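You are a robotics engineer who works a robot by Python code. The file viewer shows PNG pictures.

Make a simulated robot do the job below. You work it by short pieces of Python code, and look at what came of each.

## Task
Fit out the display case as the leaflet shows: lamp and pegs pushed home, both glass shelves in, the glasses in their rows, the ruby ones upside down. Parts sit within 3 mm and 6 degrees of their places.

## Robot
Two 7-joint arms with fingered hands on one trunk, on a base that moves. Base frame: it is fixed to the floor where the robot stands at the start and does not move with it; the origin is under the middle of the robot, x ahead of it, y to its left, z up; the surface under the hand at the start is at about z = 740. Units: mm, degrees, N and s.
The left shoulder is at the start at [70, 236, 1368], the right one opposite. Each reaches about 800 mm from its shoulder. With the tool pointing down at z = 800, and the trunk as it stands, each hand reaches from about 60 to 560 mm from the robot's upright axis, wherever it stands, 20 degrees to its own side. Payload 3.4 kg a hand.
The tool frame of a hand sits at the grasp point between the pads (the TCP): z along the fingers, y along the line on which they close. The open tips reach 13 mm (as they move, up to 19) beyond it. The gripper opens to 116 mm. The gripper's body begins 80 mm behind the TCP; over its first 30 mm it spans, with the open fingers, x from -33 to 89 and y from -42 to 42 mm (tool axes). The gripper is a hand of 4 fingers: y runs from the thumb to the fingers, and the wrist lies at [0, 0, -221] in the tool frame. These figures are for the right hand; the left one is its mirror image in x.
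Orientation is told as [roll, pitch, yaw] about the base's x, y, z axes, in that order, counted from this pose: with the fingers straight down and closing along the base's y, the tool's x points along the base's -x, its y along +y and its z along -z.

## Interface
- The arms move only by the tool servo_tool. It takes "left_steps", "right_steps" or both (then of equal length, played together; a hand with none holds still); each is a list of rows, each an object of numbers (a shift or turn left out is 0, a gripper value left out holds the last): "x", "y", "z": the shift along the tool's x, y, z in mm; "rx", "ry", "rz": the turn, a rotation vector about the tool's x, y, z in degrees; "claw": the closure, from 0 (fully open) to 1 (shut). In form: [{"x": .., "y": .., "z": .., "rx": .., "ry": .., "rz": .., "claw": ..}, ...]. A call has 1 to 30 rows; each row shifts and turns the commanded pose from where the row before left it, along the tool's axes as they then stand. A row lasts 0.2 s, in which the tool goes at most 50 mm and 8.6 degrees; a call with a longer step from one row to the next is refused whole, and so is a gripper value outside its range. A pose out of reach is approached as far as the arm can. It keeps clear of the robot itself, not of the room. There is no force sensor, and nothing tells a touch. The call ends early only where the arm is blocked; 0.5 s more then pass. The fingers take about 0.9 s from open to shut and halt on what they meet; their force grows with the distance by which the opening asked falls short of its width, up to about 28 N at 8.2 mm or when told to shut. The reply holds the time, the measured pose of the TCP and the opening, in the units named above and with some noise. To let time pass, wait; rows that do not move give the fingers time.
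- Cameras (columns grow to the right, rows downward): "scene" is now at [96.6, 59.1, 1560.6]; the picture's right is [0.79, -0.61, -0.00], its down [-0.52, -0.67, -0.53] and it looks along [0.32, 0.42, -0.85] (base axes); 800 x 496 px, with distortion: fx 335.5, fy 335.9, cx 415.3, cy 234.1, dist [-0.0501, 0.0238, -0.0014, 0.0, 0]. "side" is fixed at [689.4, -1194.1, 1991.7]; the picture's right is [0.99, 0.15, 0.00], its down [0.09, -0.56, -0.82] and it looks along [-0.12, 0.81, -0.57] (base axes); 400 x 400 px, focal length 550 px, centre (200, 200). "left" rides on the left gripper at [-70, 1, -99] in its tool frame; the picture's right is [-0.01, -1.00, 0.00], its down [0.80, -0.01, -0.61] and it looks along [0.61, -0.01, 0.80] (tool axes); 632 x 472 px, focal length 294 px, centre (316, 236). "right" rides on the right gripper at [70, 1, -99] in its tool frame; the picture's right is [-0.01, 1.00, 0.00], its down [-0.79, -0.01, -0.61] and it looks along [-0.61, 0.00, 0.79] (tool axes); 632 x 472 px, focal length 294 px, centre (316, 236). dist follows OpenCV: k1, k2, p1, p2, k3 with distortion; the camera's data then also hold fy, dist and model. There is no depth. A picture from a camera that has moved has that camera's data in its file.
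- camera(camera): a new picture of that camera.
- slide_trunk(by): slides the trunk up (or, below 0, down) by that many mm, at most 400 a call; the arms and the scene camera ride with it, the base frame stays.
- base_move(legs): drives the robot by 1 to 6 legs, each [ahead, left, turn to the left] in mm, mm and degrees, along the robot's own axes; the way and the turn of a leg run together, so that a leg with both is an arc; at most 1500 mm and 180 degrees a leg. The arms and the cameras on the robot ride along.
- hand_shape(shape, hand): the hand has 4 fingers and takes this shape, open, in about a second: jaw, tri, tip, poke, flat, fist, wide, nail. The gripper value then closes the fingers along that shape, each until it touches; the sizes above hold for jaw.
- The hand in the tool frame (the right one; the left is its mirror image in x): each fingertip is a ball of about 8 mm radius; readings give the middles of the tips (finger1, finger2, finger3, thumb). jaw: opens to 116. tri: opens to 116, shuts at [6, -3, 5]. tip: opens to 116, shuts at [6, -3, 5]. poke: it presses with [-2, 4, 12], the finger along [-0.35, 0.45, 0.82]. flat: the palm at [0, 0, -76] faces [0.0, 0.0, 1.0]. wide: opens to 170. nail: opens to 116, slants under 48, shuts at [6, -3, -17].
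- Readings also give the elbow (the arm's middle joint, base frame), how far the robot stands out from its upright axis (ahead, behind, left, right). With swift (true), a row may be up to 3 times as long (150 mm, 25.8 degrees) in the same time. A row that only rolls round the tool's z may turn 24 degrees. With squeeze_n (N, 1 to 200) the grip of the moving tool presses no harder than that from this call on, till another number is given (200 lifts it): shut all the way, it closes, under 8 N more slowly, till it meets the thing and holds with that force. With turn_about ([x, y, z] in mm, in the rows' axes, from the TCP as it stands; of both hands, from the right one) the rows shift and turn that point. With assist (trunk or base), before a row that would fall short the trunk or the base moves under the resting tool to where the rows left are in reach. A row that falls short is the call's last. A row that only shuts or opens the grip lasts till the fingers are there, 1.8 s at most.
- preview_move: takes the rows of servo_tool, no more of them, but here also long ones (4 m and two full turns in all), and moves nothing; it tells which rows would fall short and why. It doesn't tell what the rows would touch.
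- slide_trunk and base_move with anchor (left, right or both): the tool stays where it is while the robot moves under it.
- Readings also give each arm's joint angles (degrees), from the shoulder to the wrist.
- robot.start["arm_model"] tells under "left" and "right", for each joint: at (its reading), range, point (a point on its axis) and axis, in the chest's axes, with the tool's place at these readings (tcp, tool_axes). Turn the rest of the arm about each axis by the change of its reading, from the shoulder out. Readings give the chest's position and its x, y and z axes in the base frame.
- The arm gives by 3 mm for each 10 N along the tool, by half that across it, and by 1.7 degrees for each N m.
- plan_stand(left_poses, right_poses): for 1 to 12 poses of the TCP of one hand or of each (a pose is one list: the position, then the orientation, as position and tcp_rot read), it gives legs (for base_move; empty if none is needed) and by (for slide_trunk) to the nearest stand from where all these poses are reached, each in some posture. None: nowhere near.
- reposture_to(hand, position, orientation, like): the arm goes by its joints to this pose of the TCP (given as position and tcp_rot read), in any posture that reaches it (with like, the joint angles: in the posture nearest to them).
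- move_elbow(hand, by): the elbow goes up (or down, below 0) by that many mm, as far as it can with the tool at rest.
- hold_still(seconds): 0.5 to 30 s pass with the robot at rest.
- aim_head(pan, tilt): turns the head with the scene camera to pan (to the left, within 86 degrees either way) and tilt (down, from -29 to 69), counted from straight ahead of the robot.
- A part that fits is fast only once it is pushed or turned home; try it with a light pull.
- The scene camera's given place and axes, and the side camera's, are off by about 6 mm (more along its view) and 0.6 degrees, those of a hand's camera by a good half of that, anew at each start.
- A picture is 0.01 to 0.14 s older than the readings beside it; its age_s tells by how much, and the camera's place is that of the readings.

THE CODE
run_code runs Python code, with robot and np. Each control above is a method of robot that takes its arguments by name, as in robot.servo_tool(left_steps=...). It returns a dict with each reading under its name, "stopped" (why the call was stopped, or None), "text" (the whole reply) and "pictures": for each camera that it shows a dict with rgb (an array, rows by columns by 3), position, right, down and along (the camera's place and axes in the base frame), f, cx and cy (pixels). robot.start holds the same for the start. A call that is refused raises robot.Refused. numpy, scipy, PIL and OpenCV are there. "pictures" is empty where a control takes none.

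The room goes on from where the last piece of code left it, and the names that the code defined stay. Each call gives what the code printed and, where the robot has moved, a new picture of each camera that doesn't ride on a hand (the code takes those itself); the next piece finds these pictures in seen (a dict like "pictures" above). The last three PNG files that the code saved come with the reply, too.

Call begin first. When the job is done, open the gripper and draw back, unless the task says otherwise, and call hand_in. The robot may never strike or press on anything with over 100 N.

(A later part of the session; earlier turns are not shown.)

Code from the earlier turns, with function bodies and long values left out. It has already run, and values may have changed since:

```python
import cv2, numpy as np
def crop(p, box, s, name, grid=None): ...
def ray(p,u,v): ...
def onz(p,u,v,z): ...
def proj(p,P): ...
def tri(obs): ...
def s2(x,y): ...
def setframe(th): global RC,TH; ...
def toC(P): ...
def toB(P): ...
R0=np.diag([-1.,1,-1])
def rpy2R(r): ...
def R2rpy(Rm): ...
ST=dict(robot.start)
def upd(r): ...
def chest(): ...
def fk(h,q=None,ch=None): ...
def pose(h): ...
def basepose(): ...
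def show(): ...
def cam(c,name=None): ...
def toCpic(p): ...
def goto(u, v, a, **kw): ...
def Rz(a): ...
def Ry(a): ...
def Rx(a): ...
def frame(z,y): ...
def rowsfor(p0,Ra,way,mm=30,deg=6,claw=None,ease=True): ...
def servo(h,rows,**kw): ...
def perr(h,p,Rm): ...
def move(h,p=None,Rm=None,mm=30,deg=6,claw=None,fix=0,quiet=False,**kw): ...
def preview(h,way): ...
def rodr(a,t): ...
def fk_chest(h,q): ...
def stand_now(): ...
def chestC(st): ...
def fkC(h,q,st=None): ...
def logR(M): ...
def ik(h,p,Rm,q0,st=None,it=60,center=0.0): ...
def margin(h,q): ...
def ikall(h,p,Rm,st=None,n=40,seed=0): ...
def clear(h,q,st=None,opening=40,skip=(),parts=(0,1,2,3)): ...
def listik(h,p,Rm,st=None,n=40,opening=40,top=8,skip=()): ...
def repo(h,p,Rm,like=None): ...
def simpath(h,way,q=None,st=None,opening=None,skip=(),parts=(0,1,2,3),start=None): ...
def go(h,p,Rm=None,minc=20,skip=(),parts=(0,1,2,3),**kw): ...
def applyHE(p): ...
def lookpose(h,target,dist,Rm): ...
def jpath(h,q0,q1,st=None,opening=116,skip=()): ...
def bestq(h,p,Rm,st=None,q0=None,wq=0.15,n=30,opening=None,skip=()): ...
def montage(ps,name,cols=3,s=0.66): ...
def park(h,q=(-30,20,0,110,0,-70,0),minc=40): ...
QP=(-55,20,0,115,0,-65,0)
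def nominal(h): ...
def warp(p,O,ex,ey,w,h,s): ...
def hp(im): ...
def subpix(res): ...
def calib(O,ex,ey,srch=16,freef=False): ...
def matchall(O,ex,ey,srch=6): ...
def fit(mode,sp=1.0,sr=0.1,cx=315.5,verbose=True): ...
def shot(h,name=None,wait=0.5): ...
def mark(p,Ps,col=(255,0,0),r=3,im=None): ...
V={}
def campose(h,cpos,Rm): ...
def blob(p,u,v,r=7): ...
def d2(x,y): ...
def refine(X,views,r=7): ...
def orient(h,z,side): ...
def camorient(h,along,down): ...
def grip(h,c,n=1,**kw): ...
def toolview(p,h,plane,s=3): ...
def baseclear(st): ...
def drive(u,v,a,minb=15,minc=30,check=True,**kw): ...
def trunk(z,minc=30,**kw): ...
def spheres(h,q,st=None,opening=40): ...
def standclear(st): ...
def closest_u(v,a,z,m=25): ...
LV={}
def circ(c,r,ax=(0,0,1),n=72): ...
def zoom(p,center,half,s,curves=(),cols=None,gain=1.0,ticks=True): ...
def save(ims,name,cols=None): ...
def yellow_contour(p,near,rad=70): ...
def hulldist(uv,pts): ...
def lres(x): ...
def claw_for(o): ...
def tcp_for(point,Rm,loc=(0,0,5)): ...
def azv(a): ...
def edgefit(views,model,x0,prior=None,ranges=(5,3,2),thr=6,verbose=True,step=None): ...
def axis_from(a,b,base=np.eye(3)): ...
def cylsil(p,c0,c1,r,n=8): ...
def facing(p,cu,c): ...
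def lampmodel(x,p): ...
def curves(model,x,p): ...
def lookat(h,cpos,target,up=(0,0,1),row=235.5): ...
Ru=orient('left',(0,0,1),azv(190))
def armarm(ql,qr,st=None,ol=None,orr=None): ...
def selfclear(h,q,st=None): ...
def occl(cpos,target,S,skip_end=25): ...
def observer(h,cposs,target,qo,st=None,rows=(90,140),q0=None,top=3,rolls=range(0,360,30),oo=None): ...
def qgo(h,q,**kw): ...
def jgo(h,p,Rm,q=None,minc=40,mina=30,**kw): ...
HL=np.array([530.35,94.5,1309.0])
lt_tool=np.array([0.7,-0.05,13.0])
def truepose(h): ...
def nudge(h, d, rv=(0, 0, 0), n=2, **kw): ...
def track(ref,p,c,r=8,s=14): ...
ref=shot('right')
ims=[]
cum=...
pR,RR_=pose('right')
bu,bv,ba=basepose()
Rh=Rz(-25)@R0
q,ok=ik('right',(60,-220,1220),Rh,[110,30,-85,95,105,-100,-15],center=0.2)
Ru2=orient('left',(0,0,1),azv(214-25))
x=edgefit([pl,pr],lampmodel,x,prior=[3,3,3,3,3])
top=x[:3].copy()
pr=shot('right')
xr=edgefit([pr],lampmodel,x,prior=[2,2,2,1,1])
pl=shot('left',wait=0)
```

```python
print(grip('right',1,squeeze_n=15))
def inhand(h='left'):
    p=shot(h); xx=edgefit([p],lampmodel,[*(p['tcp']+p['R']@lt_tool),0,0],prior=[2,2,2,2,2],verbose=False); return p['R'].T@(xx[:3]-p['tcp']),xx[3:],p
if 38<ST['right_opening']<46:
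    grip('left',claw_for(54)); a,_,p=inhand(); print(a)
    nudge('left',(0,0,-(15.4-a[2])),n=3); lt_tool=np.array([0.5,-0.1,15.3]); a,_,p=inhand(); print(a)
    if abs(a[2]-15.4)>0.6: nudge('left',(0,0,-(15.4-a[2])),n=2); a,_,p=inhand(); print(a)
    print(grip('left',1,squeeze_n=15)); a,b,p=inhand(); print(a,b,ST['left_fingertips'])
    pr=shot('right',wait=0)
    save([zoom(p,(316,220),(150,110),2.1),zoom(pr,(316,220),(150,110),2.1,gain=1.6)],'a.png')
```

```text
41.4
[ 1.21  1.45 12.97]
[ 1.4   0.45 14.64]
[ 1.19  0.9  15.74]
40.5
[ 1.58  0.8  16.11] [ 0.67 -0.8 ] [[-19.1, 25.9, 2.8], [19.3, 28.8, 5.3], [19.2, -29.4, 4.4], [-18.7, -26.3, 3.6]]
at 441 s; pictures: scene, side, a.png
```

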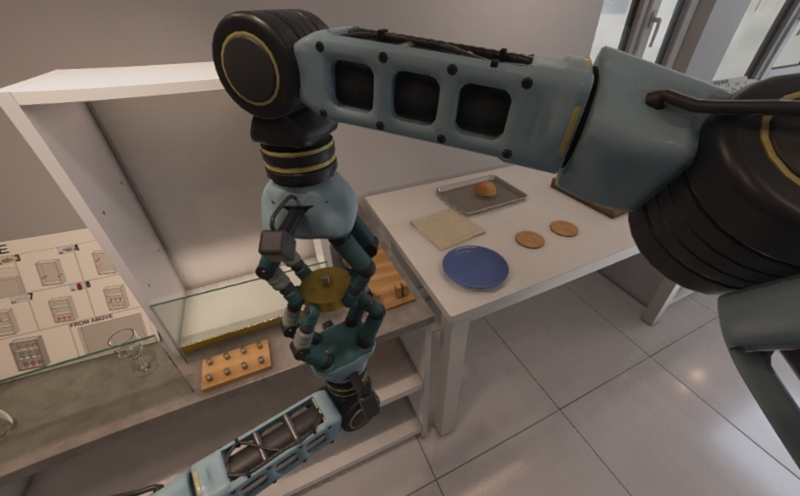

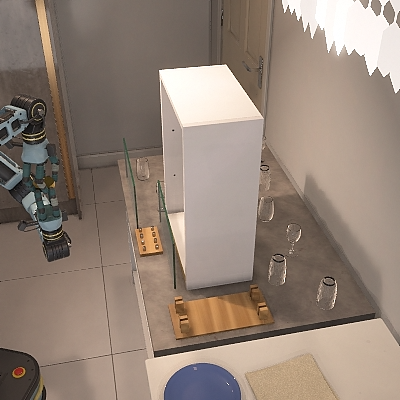

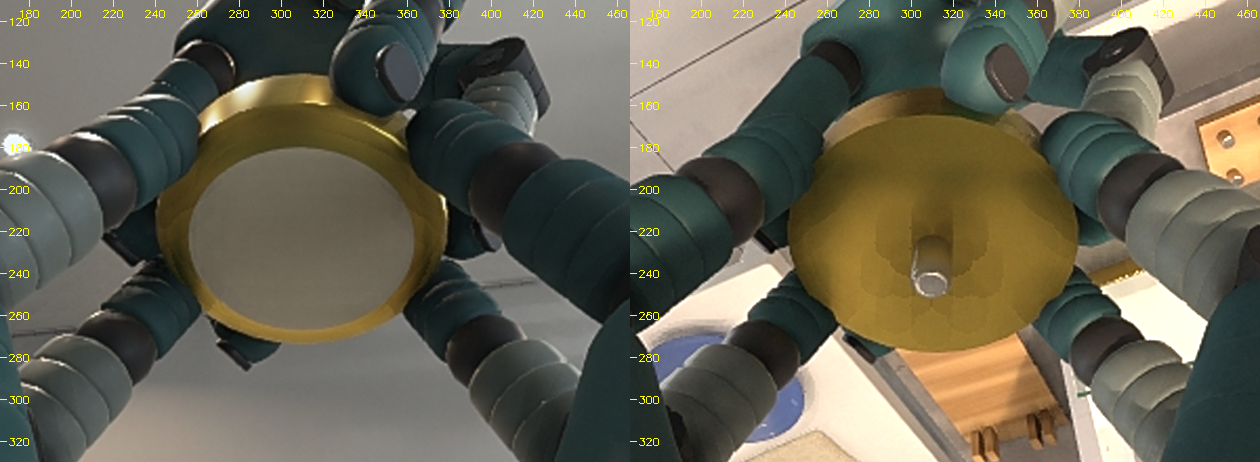

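```python
grip('left',claw_for(52)); a,_,p=inhand(); print(a)
nudge('left',p['R']@(a-[0.5,0,14.6]),n=2); lt_tool=np.array([0.5,0,14.8]); a,_,p=inhand(); print(a)
print(grip('left',1,squeeze_n=15)); a,b,p=inhand(); print(a,b,ST['left_fingertips'])
if 14.2<a[2]<15.5:
    servo('right',[{'claw':claw_for(58)}]); print(inhand()[:2],ST['left_opening'])
    p0,Rr=pose('right'); go('right',p0+[0,0,45],Rr,mm=10); print(inhand()[:2],ST['left_opening'])
```

```text
[ 0.83  0.86 15.81]
[ 0.76  0.35 15.25]
39.5
[ 1.    0.41 15.02] [ 1.26 -1.75] [[-19.4, 26.3, 4.9], [18.9, 29.4, 4.4], [19.3, -28.5, 4.2], [-19.1, -25.9, 3.9]]
(array([ 1.23,  0.5 , 15.24]), array([ 0.98, -1.81])) 39.4
right at [  62.24  -47.53 1215.4 ] err [ 0.15 -0.16 -1.3 ] [-0.09  0.04 -0.  ] open 58.0
(array([ 1.29,  0.52, 15.22]), array([ 0.9 , -1.59])) 39.4
at 450 s; pictures: scene, side
```

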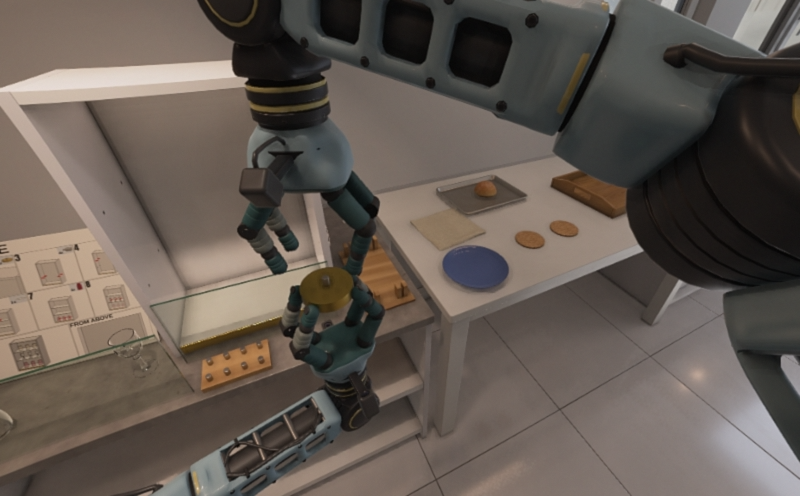

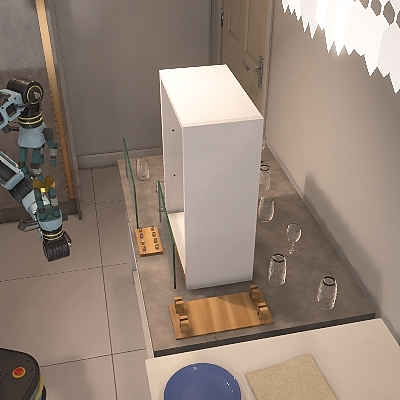

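```python
lt_tool=np.array([1.25,0.5,15.2])
go('right',(60,-250,1220),Rh); grip('right',0.9)
go('left',(280,100,1235),Ru,mm=20)
q1=np.array([105.3,35,-89,110,48.6,-82.6,-74]); qgo('right',q1)
pp,Rm,_,_=fkC('right',[114.2,6,-108.3,117.9,-13.3,-65.3,-84.5]); go('right',pp,Rm)
drive(-118,35,-25,minc=25)
a,b,p=inhand(); print(a,b,ST['left_opening'])
Ru3=Rx(-0.5)@Ry(0.8)@Ru
tgt=HL-[0,0,17]-Ru3@lt_tool
go('left',tgt-[0,0,25],Ru3,mm=15); go('left',tgt,Ru3,mm=8,minc=5)
go('right',(364,51,1250),Rm)
es=[]
for k in range(3):
    pl=shot('left'); es.append(tgt-pl['tcp']); print(es[-1]); nudge('left',(0,0,-2 if k%2==0 else 2))
e=np.mean(es,0); e[2]=0; nudge('left',e+[0,0,4])
pl=shot('left'); pr=shot('right',wait=0); print(tgt-pl['tcp'])
x=edgefit([pl],lampmodel,[*(pl['tcp']+pl['R']@lt_tool),0,0],prior=[2,2,2,2,2])
save([zoom(pr,HL,35,12,[circ(HL,4),[x[:3]+[0,0,11]]],gain=1.5)],'a.png'); print(clear('left',ST['left_joint angles'],skip=('case_t',)))
```

```text
right at [  59.33 -249.69 1219.1 ] err [ 0.67 -0.31  0.9 ] [ 0.13  0.05 -0.2 ] open 58.0
left at [ 280.77  102.59 1235.2 ] err [-0.77 -2.59 -0.2 ] [ 0.35 -0.24 -0.2 ] open 39.6
right repo err [ 0.71 -0.12 -0.41] [-0.2  -0.18  0.07] q [103.8, 35.7, -86.9, 110.9, 47.9, -83.8, -74.6]
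right at [ 108.87   45.99 1240.  ] err [ 0.88 -0.73 -0.18] [ 0.2  -0.04 -0.15] open 11.3
base [-121.72   34.17  -25.5 ]
[ 1.55  0.46 15.13] [-0.18 -1.4 ] 39.6
left at [ 529.1    94.15 1251.6 ] err [-0.1  -0.49  0.22] [-0.07  0.06  0.09] open 39.6
left at [ 529.33   93.63 1275.4 ] err [-0.33  0.03  1.42] [-0.07  0.06  0.09] open 39.2
right at [ 364.07   51.62 1249.7 ] err [-0.07 -0.62  0.3 ] [0.27 0.07 0.2 ] open 11.3
[ 0.42 -0.54  1.69]
[0.78 0.73 3.77]
[ 1.57 -0.96  1.97]
[-0.21  1.22 -0.76]
edgefit [ 530.19   93.02 1292.16   -0.17   -1.54] n 161 med 0.36 inl 0.81
(49.5, 'case_l', 1)
at 478 s; pictures: scene, side, a.png
```

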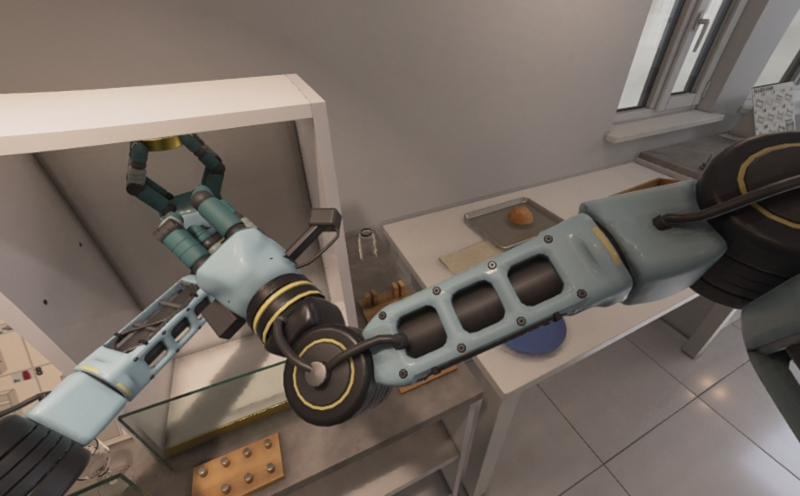

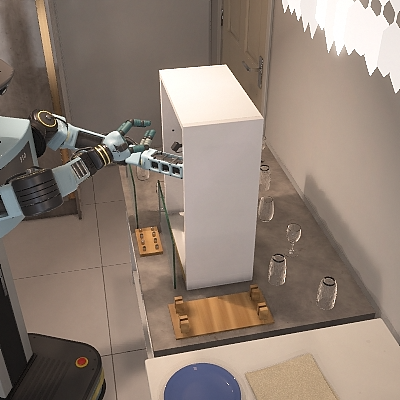

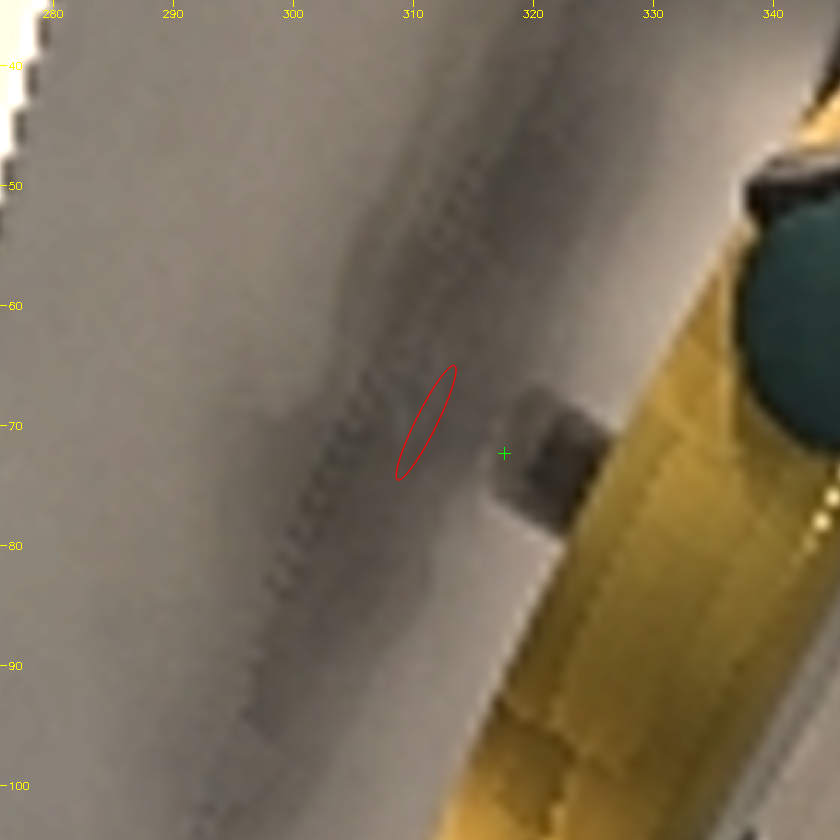

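```python
nudge('left',(-0.4,1.3,2),n=2); ims=[]; ref=pr; cum=2
for dz in (4,4,3,2,2,2):
    nudge('left',(0,0,dz),n=2); cum+=dz; a,b,pl=inhand(); pr=shot('right',wait=0)
    print(cum,pl['tcp'],a,b,'top',(pl['tcp']+pl['R']@a)[2],ST['left_opening'])
    ims.append(zoom(pr,proj(ref,HL),42,5,gain=1.5))
    if cum==10 and (pl['tcp']+pl['R']@a)[2]<1300: break
save(ims,'a.png',3)
```

```text
6 [ 526.94   93.23 1283.46] [ 0.91  0.38 14.62] [-0.09 -1.51] top 1298.066982252426 39.2
10 [ 529.8    93.32 1288.33] [ 0.96  0.6  14.55] [-0.5 -1. ] top 1302.8632610702969 38.8
13 [ 529.55   93.72 1290.85] [ 0.84  0.59 14.48] [-0.4  -1.13] top 1305.3057860753706 38.8
15 [ 529.29   94.32 1292.22] [ 0.83  0.54 14.48] [-0.28 -1.08] top 1306.682476368551 38.8
17 [ 528.96   94.3  1292.62] [ 0.82  0.4  14.44] [-0.   -1.04] top 1307.0496235686778 38.8
19 [ 529.28   94.57 1294.39] [ 0.94  0.48 14.39] [-0.33 -0.61] top 1308.770774520494 38.8
at 486 s; pictures: scene, side, a.png
```

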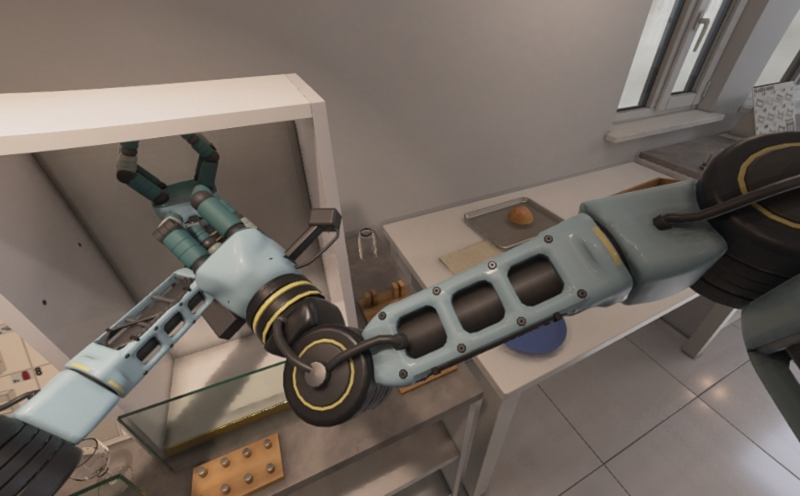

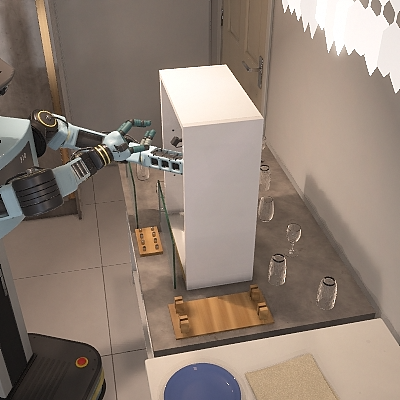

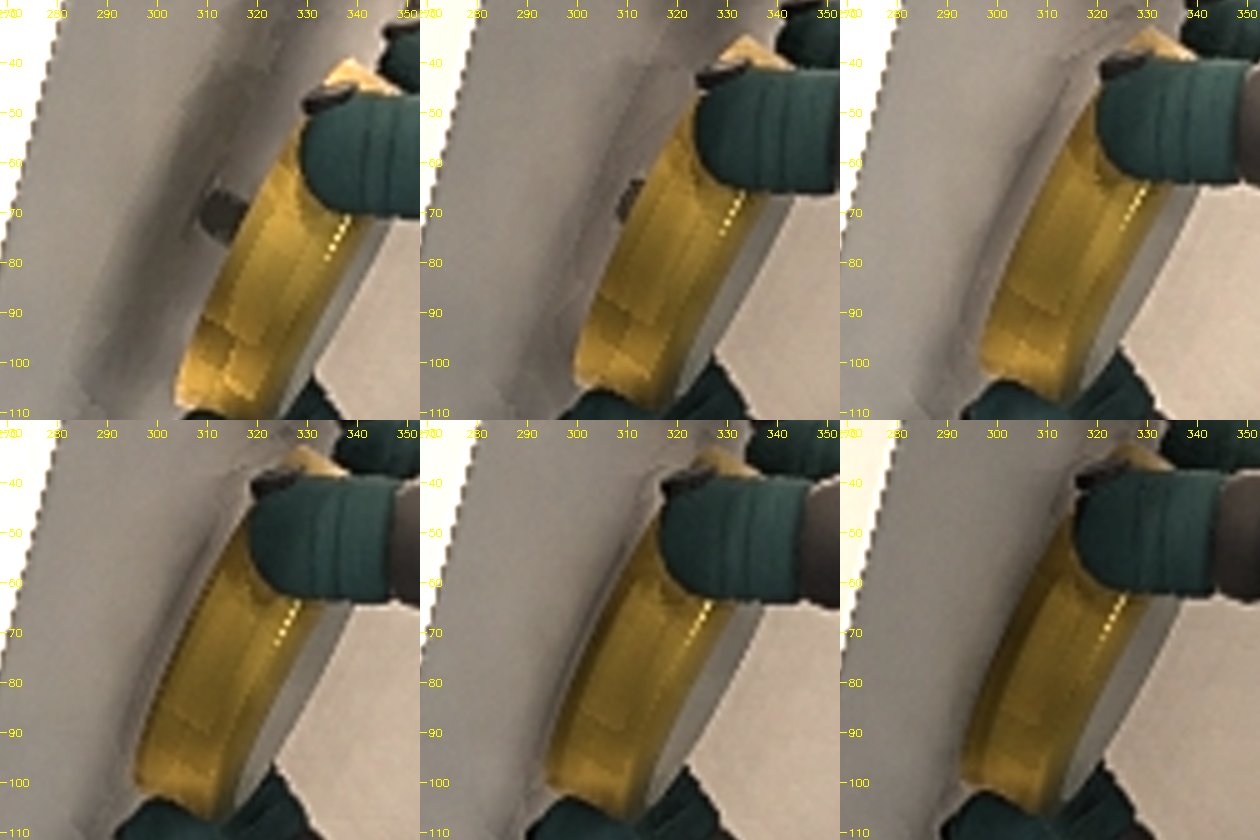

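```python
ims=[]
for dz in (2,2):
    nudge('left',(0,0,dz),n=2); cum+=dz; a,b,pl=inhand(); pr=shot('right',wait=0)
    print(cum,pl['tcp'],a,b,'top',(pl['tcp']+pl['R']@a)[2],ST['left_opening']); 
ims.append(zoom(pr,proj(ref,HL),42,5,gain=1.5))
nudge('left',(0,0,-5),n=3); print(grip('left',1,n=2,squeeze_n=3))
for dz in (-2,-2):
    nudge('left',(0,0,dz),n=2); pl=shot('left'); pr=shot('right',wait=0)
    x=edgefit([pl],lampmodel,[530.3,94.6,1308,0,0],prior=[2,2,3,2,2],verbose=False,ranges=(8,5,3,2))
    print(pl['tcp'],pl['R'].T@(x[:3]-pl['tcp']),x,ST['left_opening']); ims.append(zoom(pr,proj(ref,HL),42,5,gain=1.5))
save(ims,'a.png')
```

```text
21 [ 529.22   94.48 1294.66] [ 0.84  0.48 14.06] [-0.13 -0.95] top 1308.7066354568396 38.8
23 [ 529.3    94.95 1295.09] [ 0.83  0.53 13.91] [-0.03 -0.93] top 1308.9760180808266 38.8
40.6
[ 528.54   94.46 1293.38] [ 1.31 -0.01 15.2 ] [ 530.04   94.72 1308.56    0.1    -0.5 ] 40.7
[ 528.78   94.85 1293.64] [ 1.24 -0.04 15.64] [ 530.21   95.12 1309.26    0.12   -0.73] 40.7
at 494 s; pictures: scene, side, a.png
```

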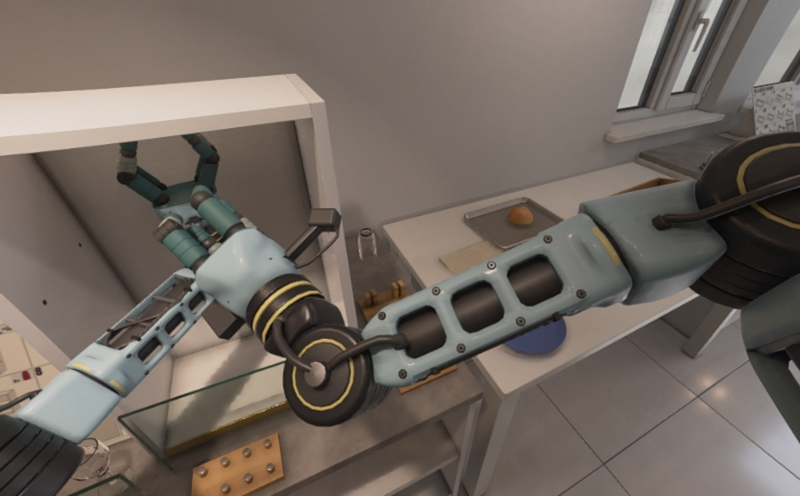

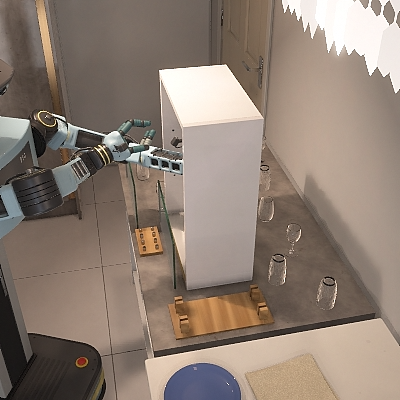

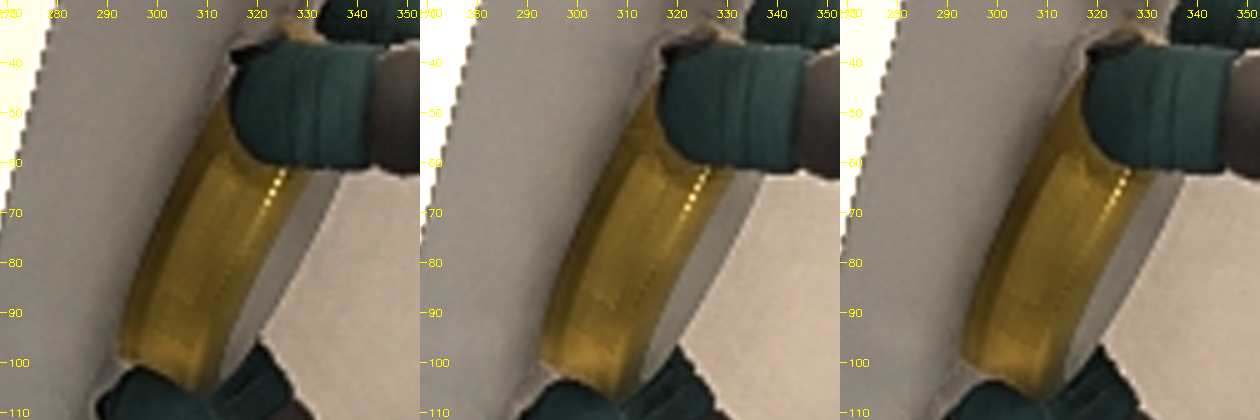

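```python
ims=[]
nudge('left',(0,0,-2),n=2); pl=shot('left'); pr=shot('right',wait=0); print(pl['tcp'],ST['left_opening']); ims.append(zoom(pr,proj(ref,HL),42,5,gain=1.5))
x=edgefit([pl],lampmodel,[530.3,94.6,1309,0,0],prior=[2,2,3,2,2],ranges=(8,5,3,2))
if x[2]>1307.7:
    grip('left',claw_for(62),squeeze_n=200); nudge('left',(0,0,-25),n=5); pl=shot('left'); pr=shot('right',wait=0); ims.append(zoom(pr,proj(ref,HL),42,5,gain=1.5))
    x=edgefit([pl,pr],lampmodel,[530.3,94.6,1309,0,0],prior=[2,2,3,2,2]); ims.append(zoom(pl,x[:3],70,3))
save(ims,'a.png')
```

```text
[ 528.27   94.99 1292.38] 40.8
edgefit [ 529.82   95.22 1308.96   -0.     -0.81] n 161 med 0.26 inl 0.76
edgefit [ 531.89   94.74 1309.35    0.63    0.12] n 306 med 0.34 inl 0.7
at 498 s; pictures: scene, side, a.png
```

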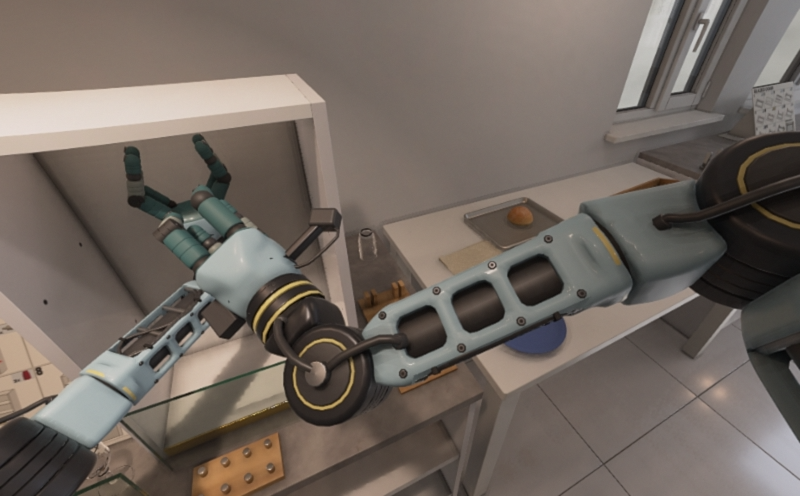

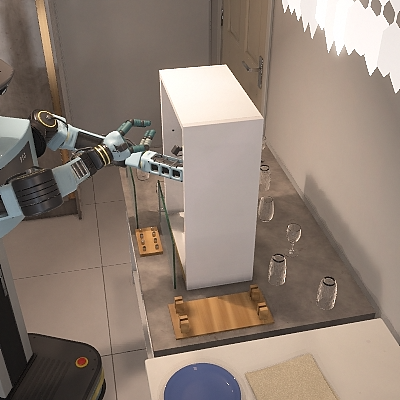

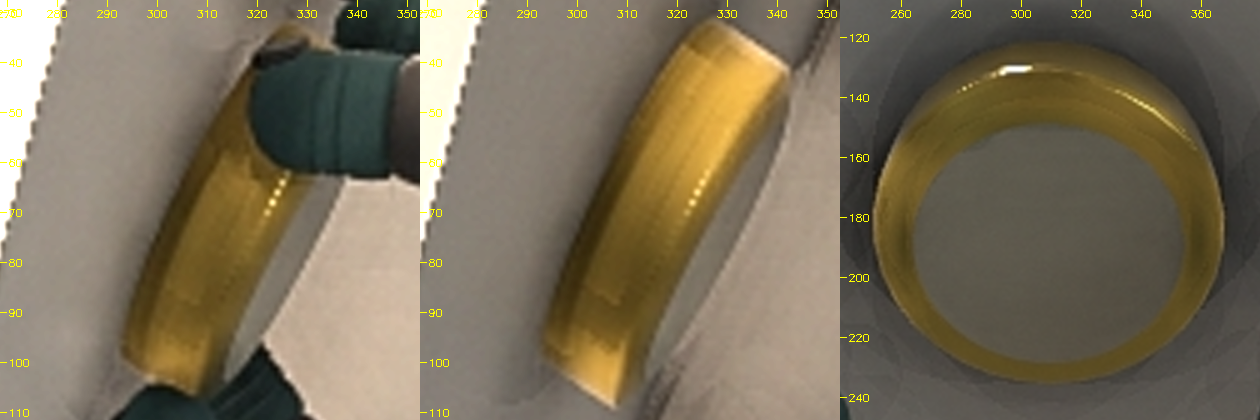

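```python
go('left',(520,94,1235),Ru,mm=15,minc=5)
pR,RR_=pose('right'); go('right',pR+[-40,-120,-20],RR_)
bu,bv,ba=basepose(); drive(bu-250,bv,ba,minc=25)
grip('left',0.5); park('left',QP)
trunk(1300); drive(-350,-40,0)
q,ok=ik('right',(50,-280,950),R0,[60,30,-70,90,70,-80,-20],center=0.2); print(q,ok)
jgo('right',(50,-280,950),R0,q); grip('right',0)
drive(-50,-20,0)
RV=[]
for pp in [(370,-189.5,900),(370,-269.5,900),(520,-269.5,900),(520,-189.5,900)]:
    grip('right',claw_for(50))
    if go('right',pp,R0): RV.append(shot('right'))
save([p['rgb'] for p in RV],'a.png',2); show()
```

```text
left at [ 517.73   95.49 1235.6 ] err [ 2.27 -1.49 -0.6 ] [ 0.31 -0.05 -0.4 ] open 61.8
right at [ 324.93  -68.52 1231.  ] err [-1.11 -1.05  0.  ] [ 0.15 -0.14 -0.  ] open 11.3
base [-373.78   41.79  -25.9 ]
left repo err [ 0.14 -0.73  1.3 ] [-0.11  0.15  0.01] q [12.7, 31.6, -31.5, 81.5, 37.2, 41.1, 24.9]
left repo err [0.1  0.08 0.57] [-0.03  0.    0.13] q [-21.8, 25.3, -14.7, 98.4, 19.3, -12.2, 11.1]
left repo err [-0.49 -0.04 -1.62] [ 0.08 -0.09 -0.09] q [-54.9, 20.8, -0.2, 115.1, 0.5, -65.2, 0.5]
chest 1300.5
base [-352.96  -41.3     0.5 ]
[ 58.16  62.57 -78.15 116.11  69.73 -81.62 -35.96] True
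right repo err [-0.33 -0.88 -0.65] [-0.09 -0.16  0.13] q [84.9, 46.4, -94.9, 124.3, 21.3, -70.2, -58.5]
right repo err [-1.58  1.2  -0.1 ] [0.1 0.1 0. ] q [58.3, 62.8, -78.3, 117.0, 69.6, -81.7, -35.3]
base [-50.73 -18.2    0.2 ]
right at [ 369.93 -190.93  903.2 ] err [ 0.07  1.43 -3.2 ] [ 0.2 -0.   0. ] open 49.6
right at [ 370.63 -269.55  897.6 ] err [-0.63  0.05  2.4 ] [-0.1 -0.  -0.1] open 49.6
right at [ 518.13 -267.32  902.1 ] err [ 1.87 -2.18 -2.1 ] [-0.1 -0.1 -0.1] open 49.6
right at [ 522.03 -189.82  898.2 ] err [-2.03  0.32  1.8 ] [ 0.   0.  -0.1] open 49.6
left C [ 57.91 323.21 733.  ] x [0.27 0.94 0.2 ] y [ 0.96 -0.26 -0.11] z [-0.06  0.22 -0.97] open 57.5 jaw q [-55.0, 20.2, 0.2, 115.5, 0.3, -65.4, -0.1] elbow [-173.98  308.25 1127.8 ]
right C [ 522.03 -189.82  898.1 ] x [-1. -0.  0.] y [-0.  1.  0.] z [ 0.  0. -1.] open 49.6 jaw q [64.2, 23.0, -78.1, 57.8, 69.1, -78.5, -55.2] elbow [ 265.76 -335.91 1187.3 ]
base [-50.73 -18.2    0.2 ] chest z 1298.0 out [619.0, 263.0, 393.0, 388.0] t 535.2
at 535 s; pictures: scene, side, a.png
```

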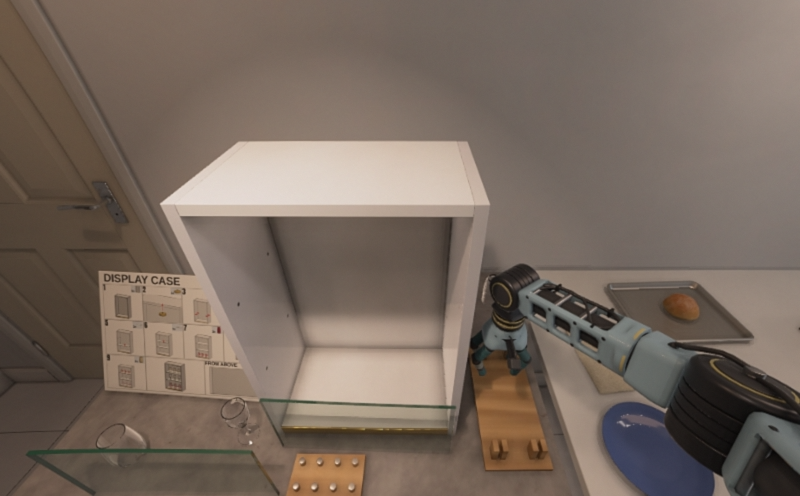

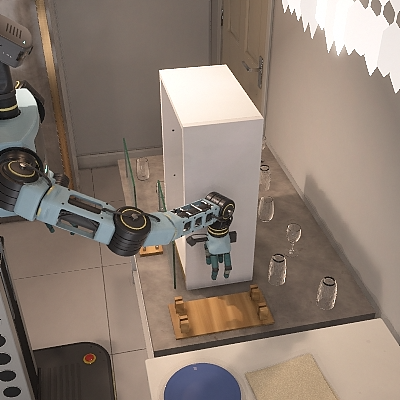

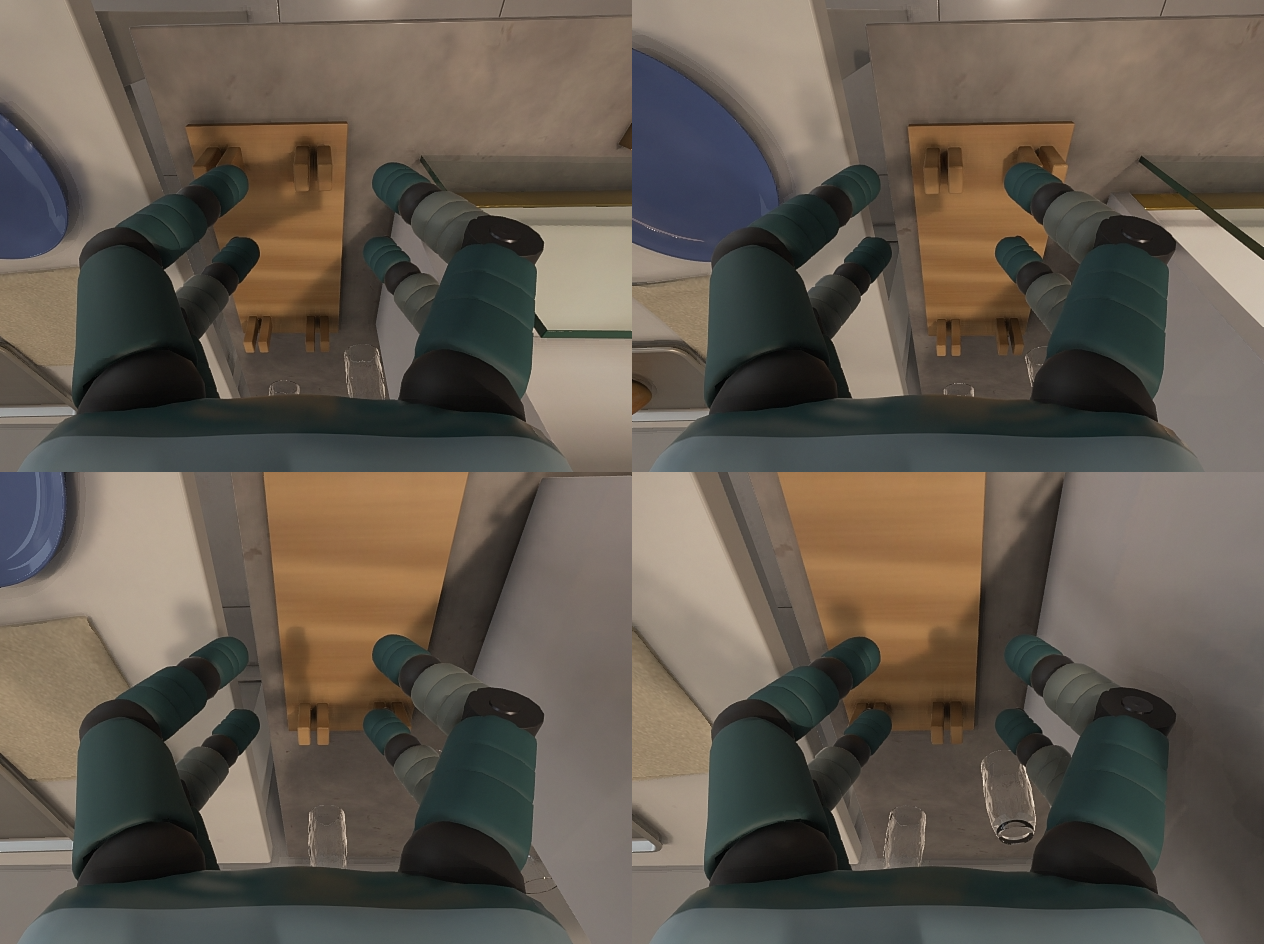

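```python
def planeview(p,c,ex_,ey_,half,s,gain=1.0,lines=(),step=5):
    c=np.array(c,float); ex_=np.array(ex_,float); ey_=np.array(ey_,float); hx,hy=(half,half) if np.isscalar(half) else half
    im=warp(p,c-hx*ex_-hy*ey_,ex_,ey_,2*hx,2*hy,s); im=np.clip(im*float(gain),0,255).astype(np.uint8)
    for k in range(-int(hx//step)*step,int(hx)+1,step):
        X=int((k+hx)*s); cv2.line(im,(X,0),(X,10 if k%(2*step)==0 else 5),(255,255,0),1)
        if k%(2*step)==0: cv2.putText(im,str(k),(X-8,22),0,0.35,(255,255,0),1)
    for k in range(-int(hy//step)*step,int(hy)+1,step):
        Y=int((k+hy)*s); cv2.line(im,(0,Y),(10 if k%(2*step)==0 else 5,Y),(255,255,0),1)
        if k%(2*step)==0: cv2.putText(im,str(k),(12,Y+4),0,0.35,(255,255,0),1)
    for ax_,k in lines:
        if ax_=='x': X=int(round((k+hx)*s)); im[:,X]=im[:,X]//2+np.array([127,0,0],np.uint8)
        else: Y=int(round((k+hy)*s)); im[Y]=im[Y]//2+np.array([127,0,0],np.uint8)
    return im
EU,EV,EZ=np.eye(3)
ims=[planeview(p,(u,v,790),EV,EU,22,7,1.5,[('x',0)]) for p,u,v in [(RV[0],405,-189.5),(RV[0],642,-189.5),(RV[3],642,-189.5),(LV['b'],642,-189.5),(RV[1],405,-269.5),(RV[1],642,-269.5),(RV[2],642,-269.5),(LV['b'],642,-269.5)]]
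save(ims,'a.png',4)
```

```text
at 535 s; pictures: a.png
```

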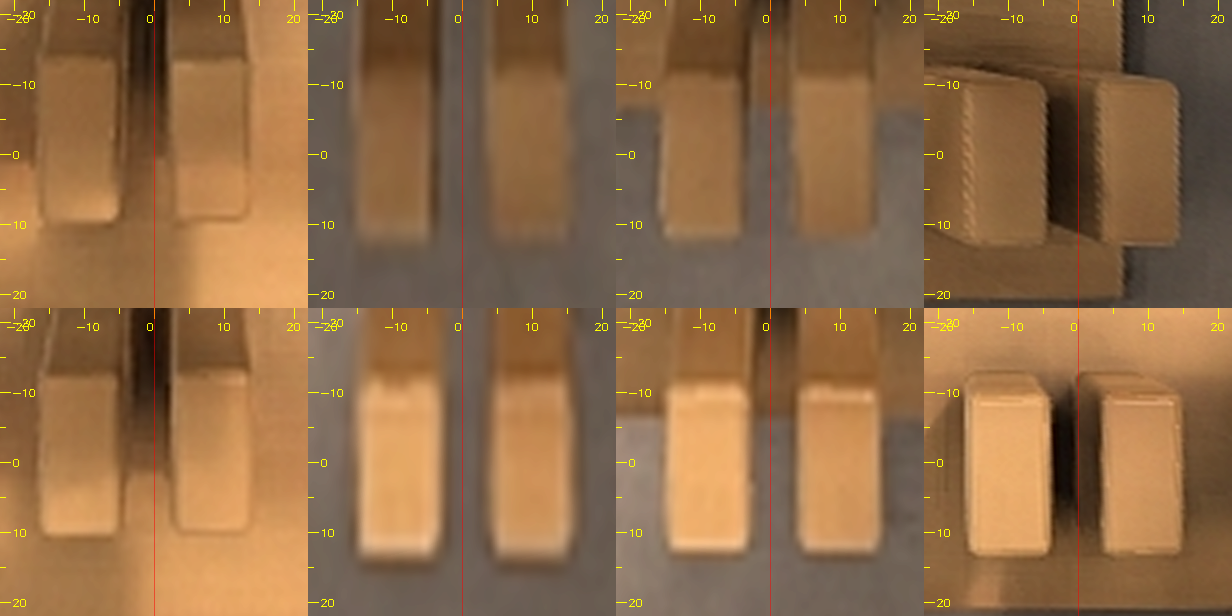

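```python
SL={'A':(np.array([403,-190.5]),np.array([642,-189.3])),'B':(np.array([403,-270.6]),np.array([642,-269.3]))}
go('right',(330,-240,1000),R0); go('right',(330,-240,1050),Rz(90)@R0)
drive(-150,-20,0); drive(-150,640,0)
Rp=Rz(90)@R0; PV=[]
for pp in [(329,200,1030),(270,430,1030),(329,430,1000)]:
    if go('right',pp,Rp): PV.append(shot('right'))
def box_edges(c,ax,hx):  # centre, 3x3 axes, half sizes
    E=[]
    for i in range(3):
        j,k=(i+1)%3,(i+2)%3
        for a in(-1,1):
            for b in(-1,1): E.append(c+np.linspace(-1,1,21)[:,None]*hx[i]*ax[:,i]+a*hx[j]*ax[:,j]+b*hx[k]*ax[:,k])
    return E
save([p['rgb'] for p in PV],'a.png',2); show()
```

```text
right at [ 330.92 -238.98  999.3 ] err [-0.92 -1.02  0.7 ] [-0.1  0.   0.4] open 49.6
right at [ 327.44 -239.68 1047.8 ] err [ 2.56 -0.32  2.2 ] [-0.1 -0.1  0.1] open 49.6
base [-153.17  -22.11    0.2 ]
base [-147.57  644.55    0.2 ]
right at [ 330.91  201.08 1030.2 ] err [-1.91 -1.08 -0.2 ] [ 0.1  0.  -0.3] open 49.6
right at [ 268.14  428.33 1031.8 ] err [ 1.86  1.67 -1.8 ] [ 0.3 -0.3  0.4] open 49.6
right at [330.89 430.06 998.2 ] err [-1.89 -0.06  1.8 ] [-0.3 -0.2 -0.2] open 49.6
left C [-40.2  995.54 733.3 ] x [0.28 0.94 0.2 ] y [ 0.96 -0.26 -0.11] z [-0.06  0.22 -0.97] open 57.5 jaw q [-54.5, 20.1, 0.0, 114.6, 0.2, -65.1, -0.1] elbow [-271.23  979.19 1131.7 ]
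right C [330.95 429.93 998.3 ] x [ 0.   -1.   -0.01] y [-1. -0.  0.] z [-0.    0.01 -1.  ] open 49.6 jaw q [66.5, 50.2, -74.8, 99.8, 75.0, -89.1, -132.2] elbow [ 104.96  223.57 1229.6 ]
base [-147.57  644.55    0.2 ] chest z 1301.5 out [544.0, 263.0, 391.0, 499.0] t 557.3
at 557 s; pictures: scene, side, a.png
```

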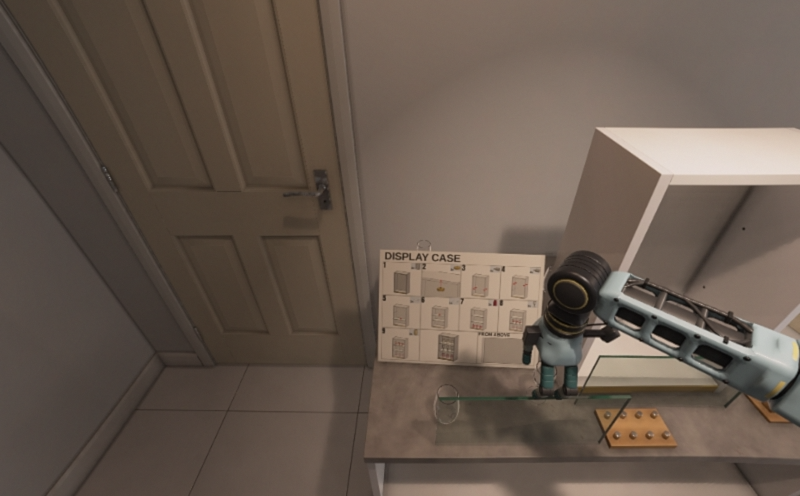

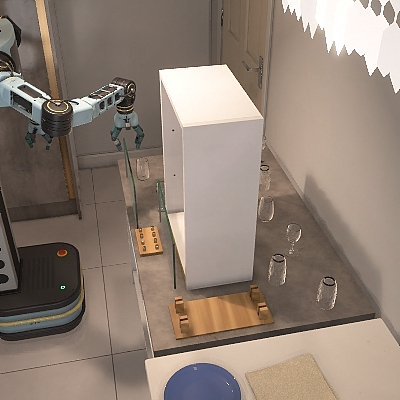

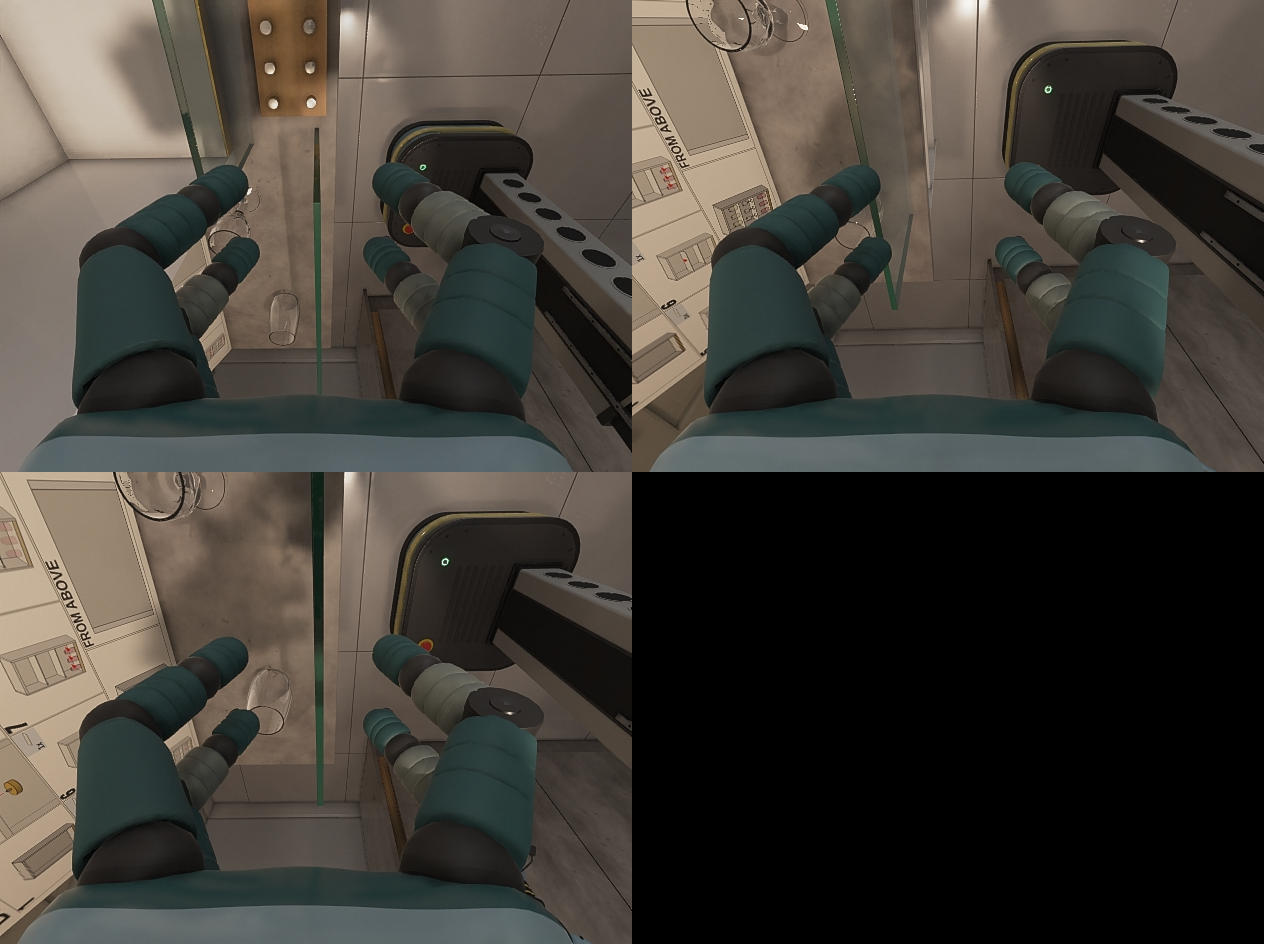

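```python
def fingermask(p,cu,margin=1.5):
    # true where a point is not hidden behind this camera's own fingers or palm
    sx=1 if p['h']=='right' else -1; o=p.get('open',abs(p['tips'][0,1]-p['tips'][3,1])-16)
    ky=np.interp(o,[0,28,56,116,170],[40,47,54,62,72]); kz=np.interp(o,[0,56,116,170],[-38,-44,-50,-60]); S=[]
    for t in p['tips']:
        s=np.sign(t[1]); k=np.array([t[0],s*ky,kz]); b=np.array([t[0],s*25,-80])
        for f in np.linspace(0,1,8): S.append((*(t+(k-t)*f),8.5+2.5*f)); S.append((*(k+(b-k)*f),11.5))
    S=np.array(S); Cc=p['tcp']+S[:,:3]@p['R'].T-p['position']; D=cu-p['position']; L_=np.linalg.norm(D,axis=1); D=D/L_[:,None]
    t=np.minimum(D@Cc.T,L_[:,None]); d=np.sqrt(np.maximum((Cc**2).sum(1)[None]-2*t*(D@Cc.T)+t*t,0))
    return (d>S[:,3]+margin).all(1)&(proj(p,cu)[:,1]<388)&((cu-p['position'])@p['along']>15)
def pane_edges(c,A,dims,p,which=None):
    # A columns: length, thickness, height directions ; only narrow faces that face the camera
    hx=np.array(dims)/2; out=[]; t=np.linspace(-0.95,0.95,25)[:,None]; rel=A.T@(p['position']-c)
    for i,j in((0,2),(2,0)):
        for s in(-1,1):
            fac=s*rel[j]>hx[j]
            for k in(-1,1):
                cu=c+t*hx[i]*A[:,i]+s*hx[j]*A[:,j]+k*hx[1]*A[:,1]
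                vis=fac or (k*rel[1]>hx[1])
                out.append((cu,fingermask(p,cu)&bool(vis if which!='facing' else fac)))
    return out
def panemodel(x,p):
    A=Rz(x[3]); return pane_edges(np.array([x[0],x[1],x[2]-x[6]/2]),A,x[4:7],p)
print(tri([(PV[1],894-632,309),(PV[2],320,805-472)]),onz(PV[0],317,203,929.5),onz(PV[0],317,127,740))
x=[328,429,929.5,90,358,6,189]
for rg in((8,5),(3,2)):
    x=edgefit(PV+[V['a']],panemodel,x,prior=[3,5,2,1,4,0.3,2],ranges=rg)
save([zoom(p,(316,200),(120,200),2,curves(panemodel,x,p),gain=1.3) for p in PV],'a.png'); P2=x
```

```text
(array([326.06, 605.08, 932.14]), [array([-0.,  0.]), array([ 0., -0.])]) [328.59 249.32 929.5 ] [328.34 248.07 740.  ]
edgefit [327.51 428.16 930.01  90.48 357.7    5.93 190.08] n 285 med 0.24 inl 0.81
edgefit [327.52 428.29 930.01  90.48 357.71   5.94 190.29] n 284 med 0.24 inl 0.94
at 557 s; pictures: a.png
```

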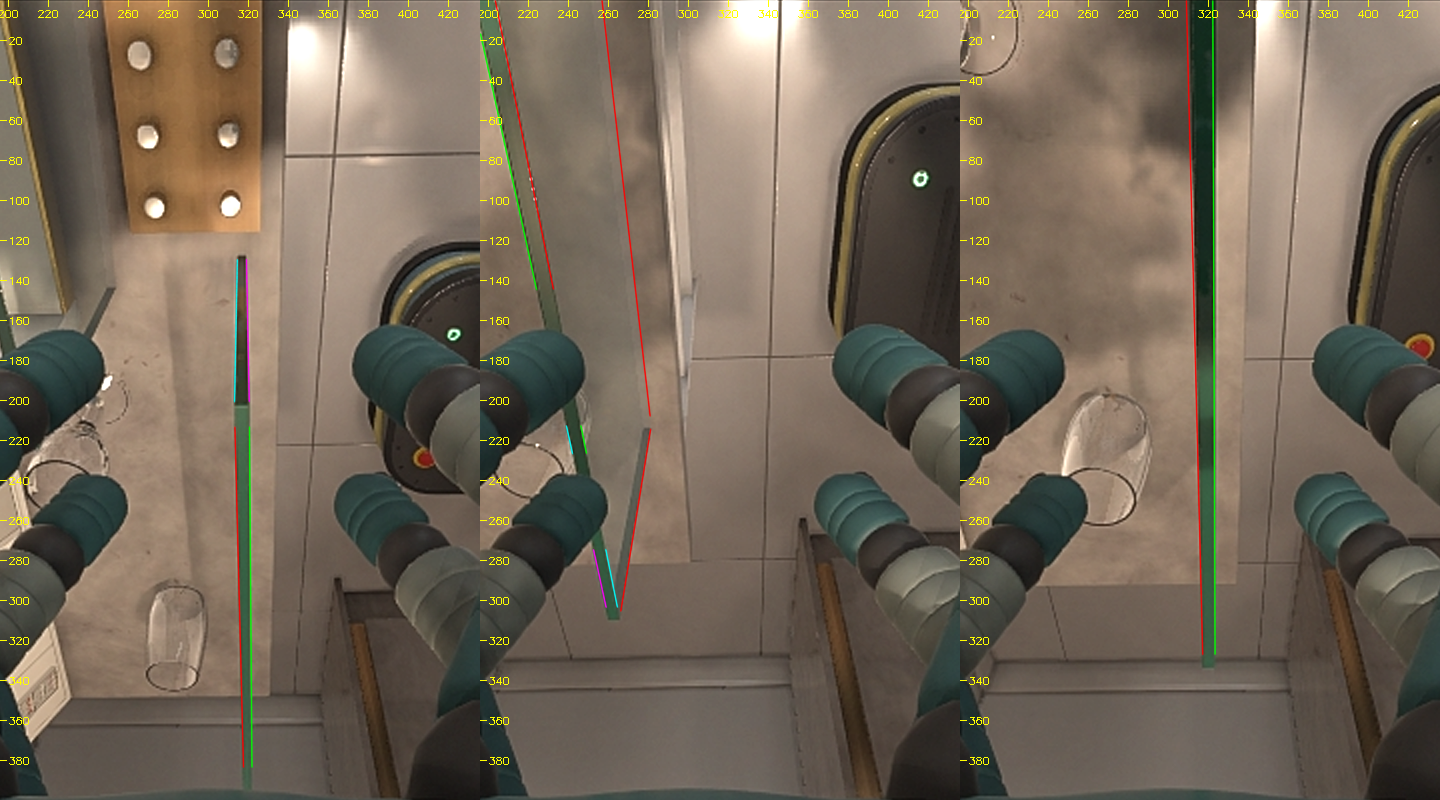

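```python
PD=(358,6,190)
def pm4(x,p): return pane_edges(np.array([x[0],x[1],x[2]-95]),Rz(x[3]),PD,p)
Rp=Rz(90.48)@R0; grip('right',claw_for(40),squeeze_n=200)
go('right',(327.5,428.3,960),Rp,mm=12,skip=('pane2',))
go('right',(327.5,428.3,903),Rp,mm=10,skip=('pane2',),minc=10)
for k in range(3):
    p=shot('right'); x=edgefit([p],pm4,P2[:4],prior=[3,1,1,1],verbose=False); loc=p['R'].T@(np.array([x[0],x[1],903])-p['tcp']); yaw=np.degrees(np.arctan2(-p['R'][1,0],-p['R'][0,0])); print(x,loc,yaw)
    if abs(loc[1])<0.6: break
    nudge('right',p['R']@[0,loc[1],0])
save([zoom(p,(316,200),(200,200),2,curves(pm4,x,p),gain=1.3)],'a.png')
```

```text
right at [326.96 430.7  960.5 ] err [ 0.54 -2.4  -0.5 ] [0.2  0.5  0.28] open 38.3
right at [324.93 427.62 904.  ] err [ 2.57  0.68 -1.  ] [ 0.3  -0.2  -0.32] open 38.3
[326.56 428.29 929.79  90.42] [-1.05  0.12  0.24] 90.73783496813938
at 563 s; pictures: scene, side, a.png
```

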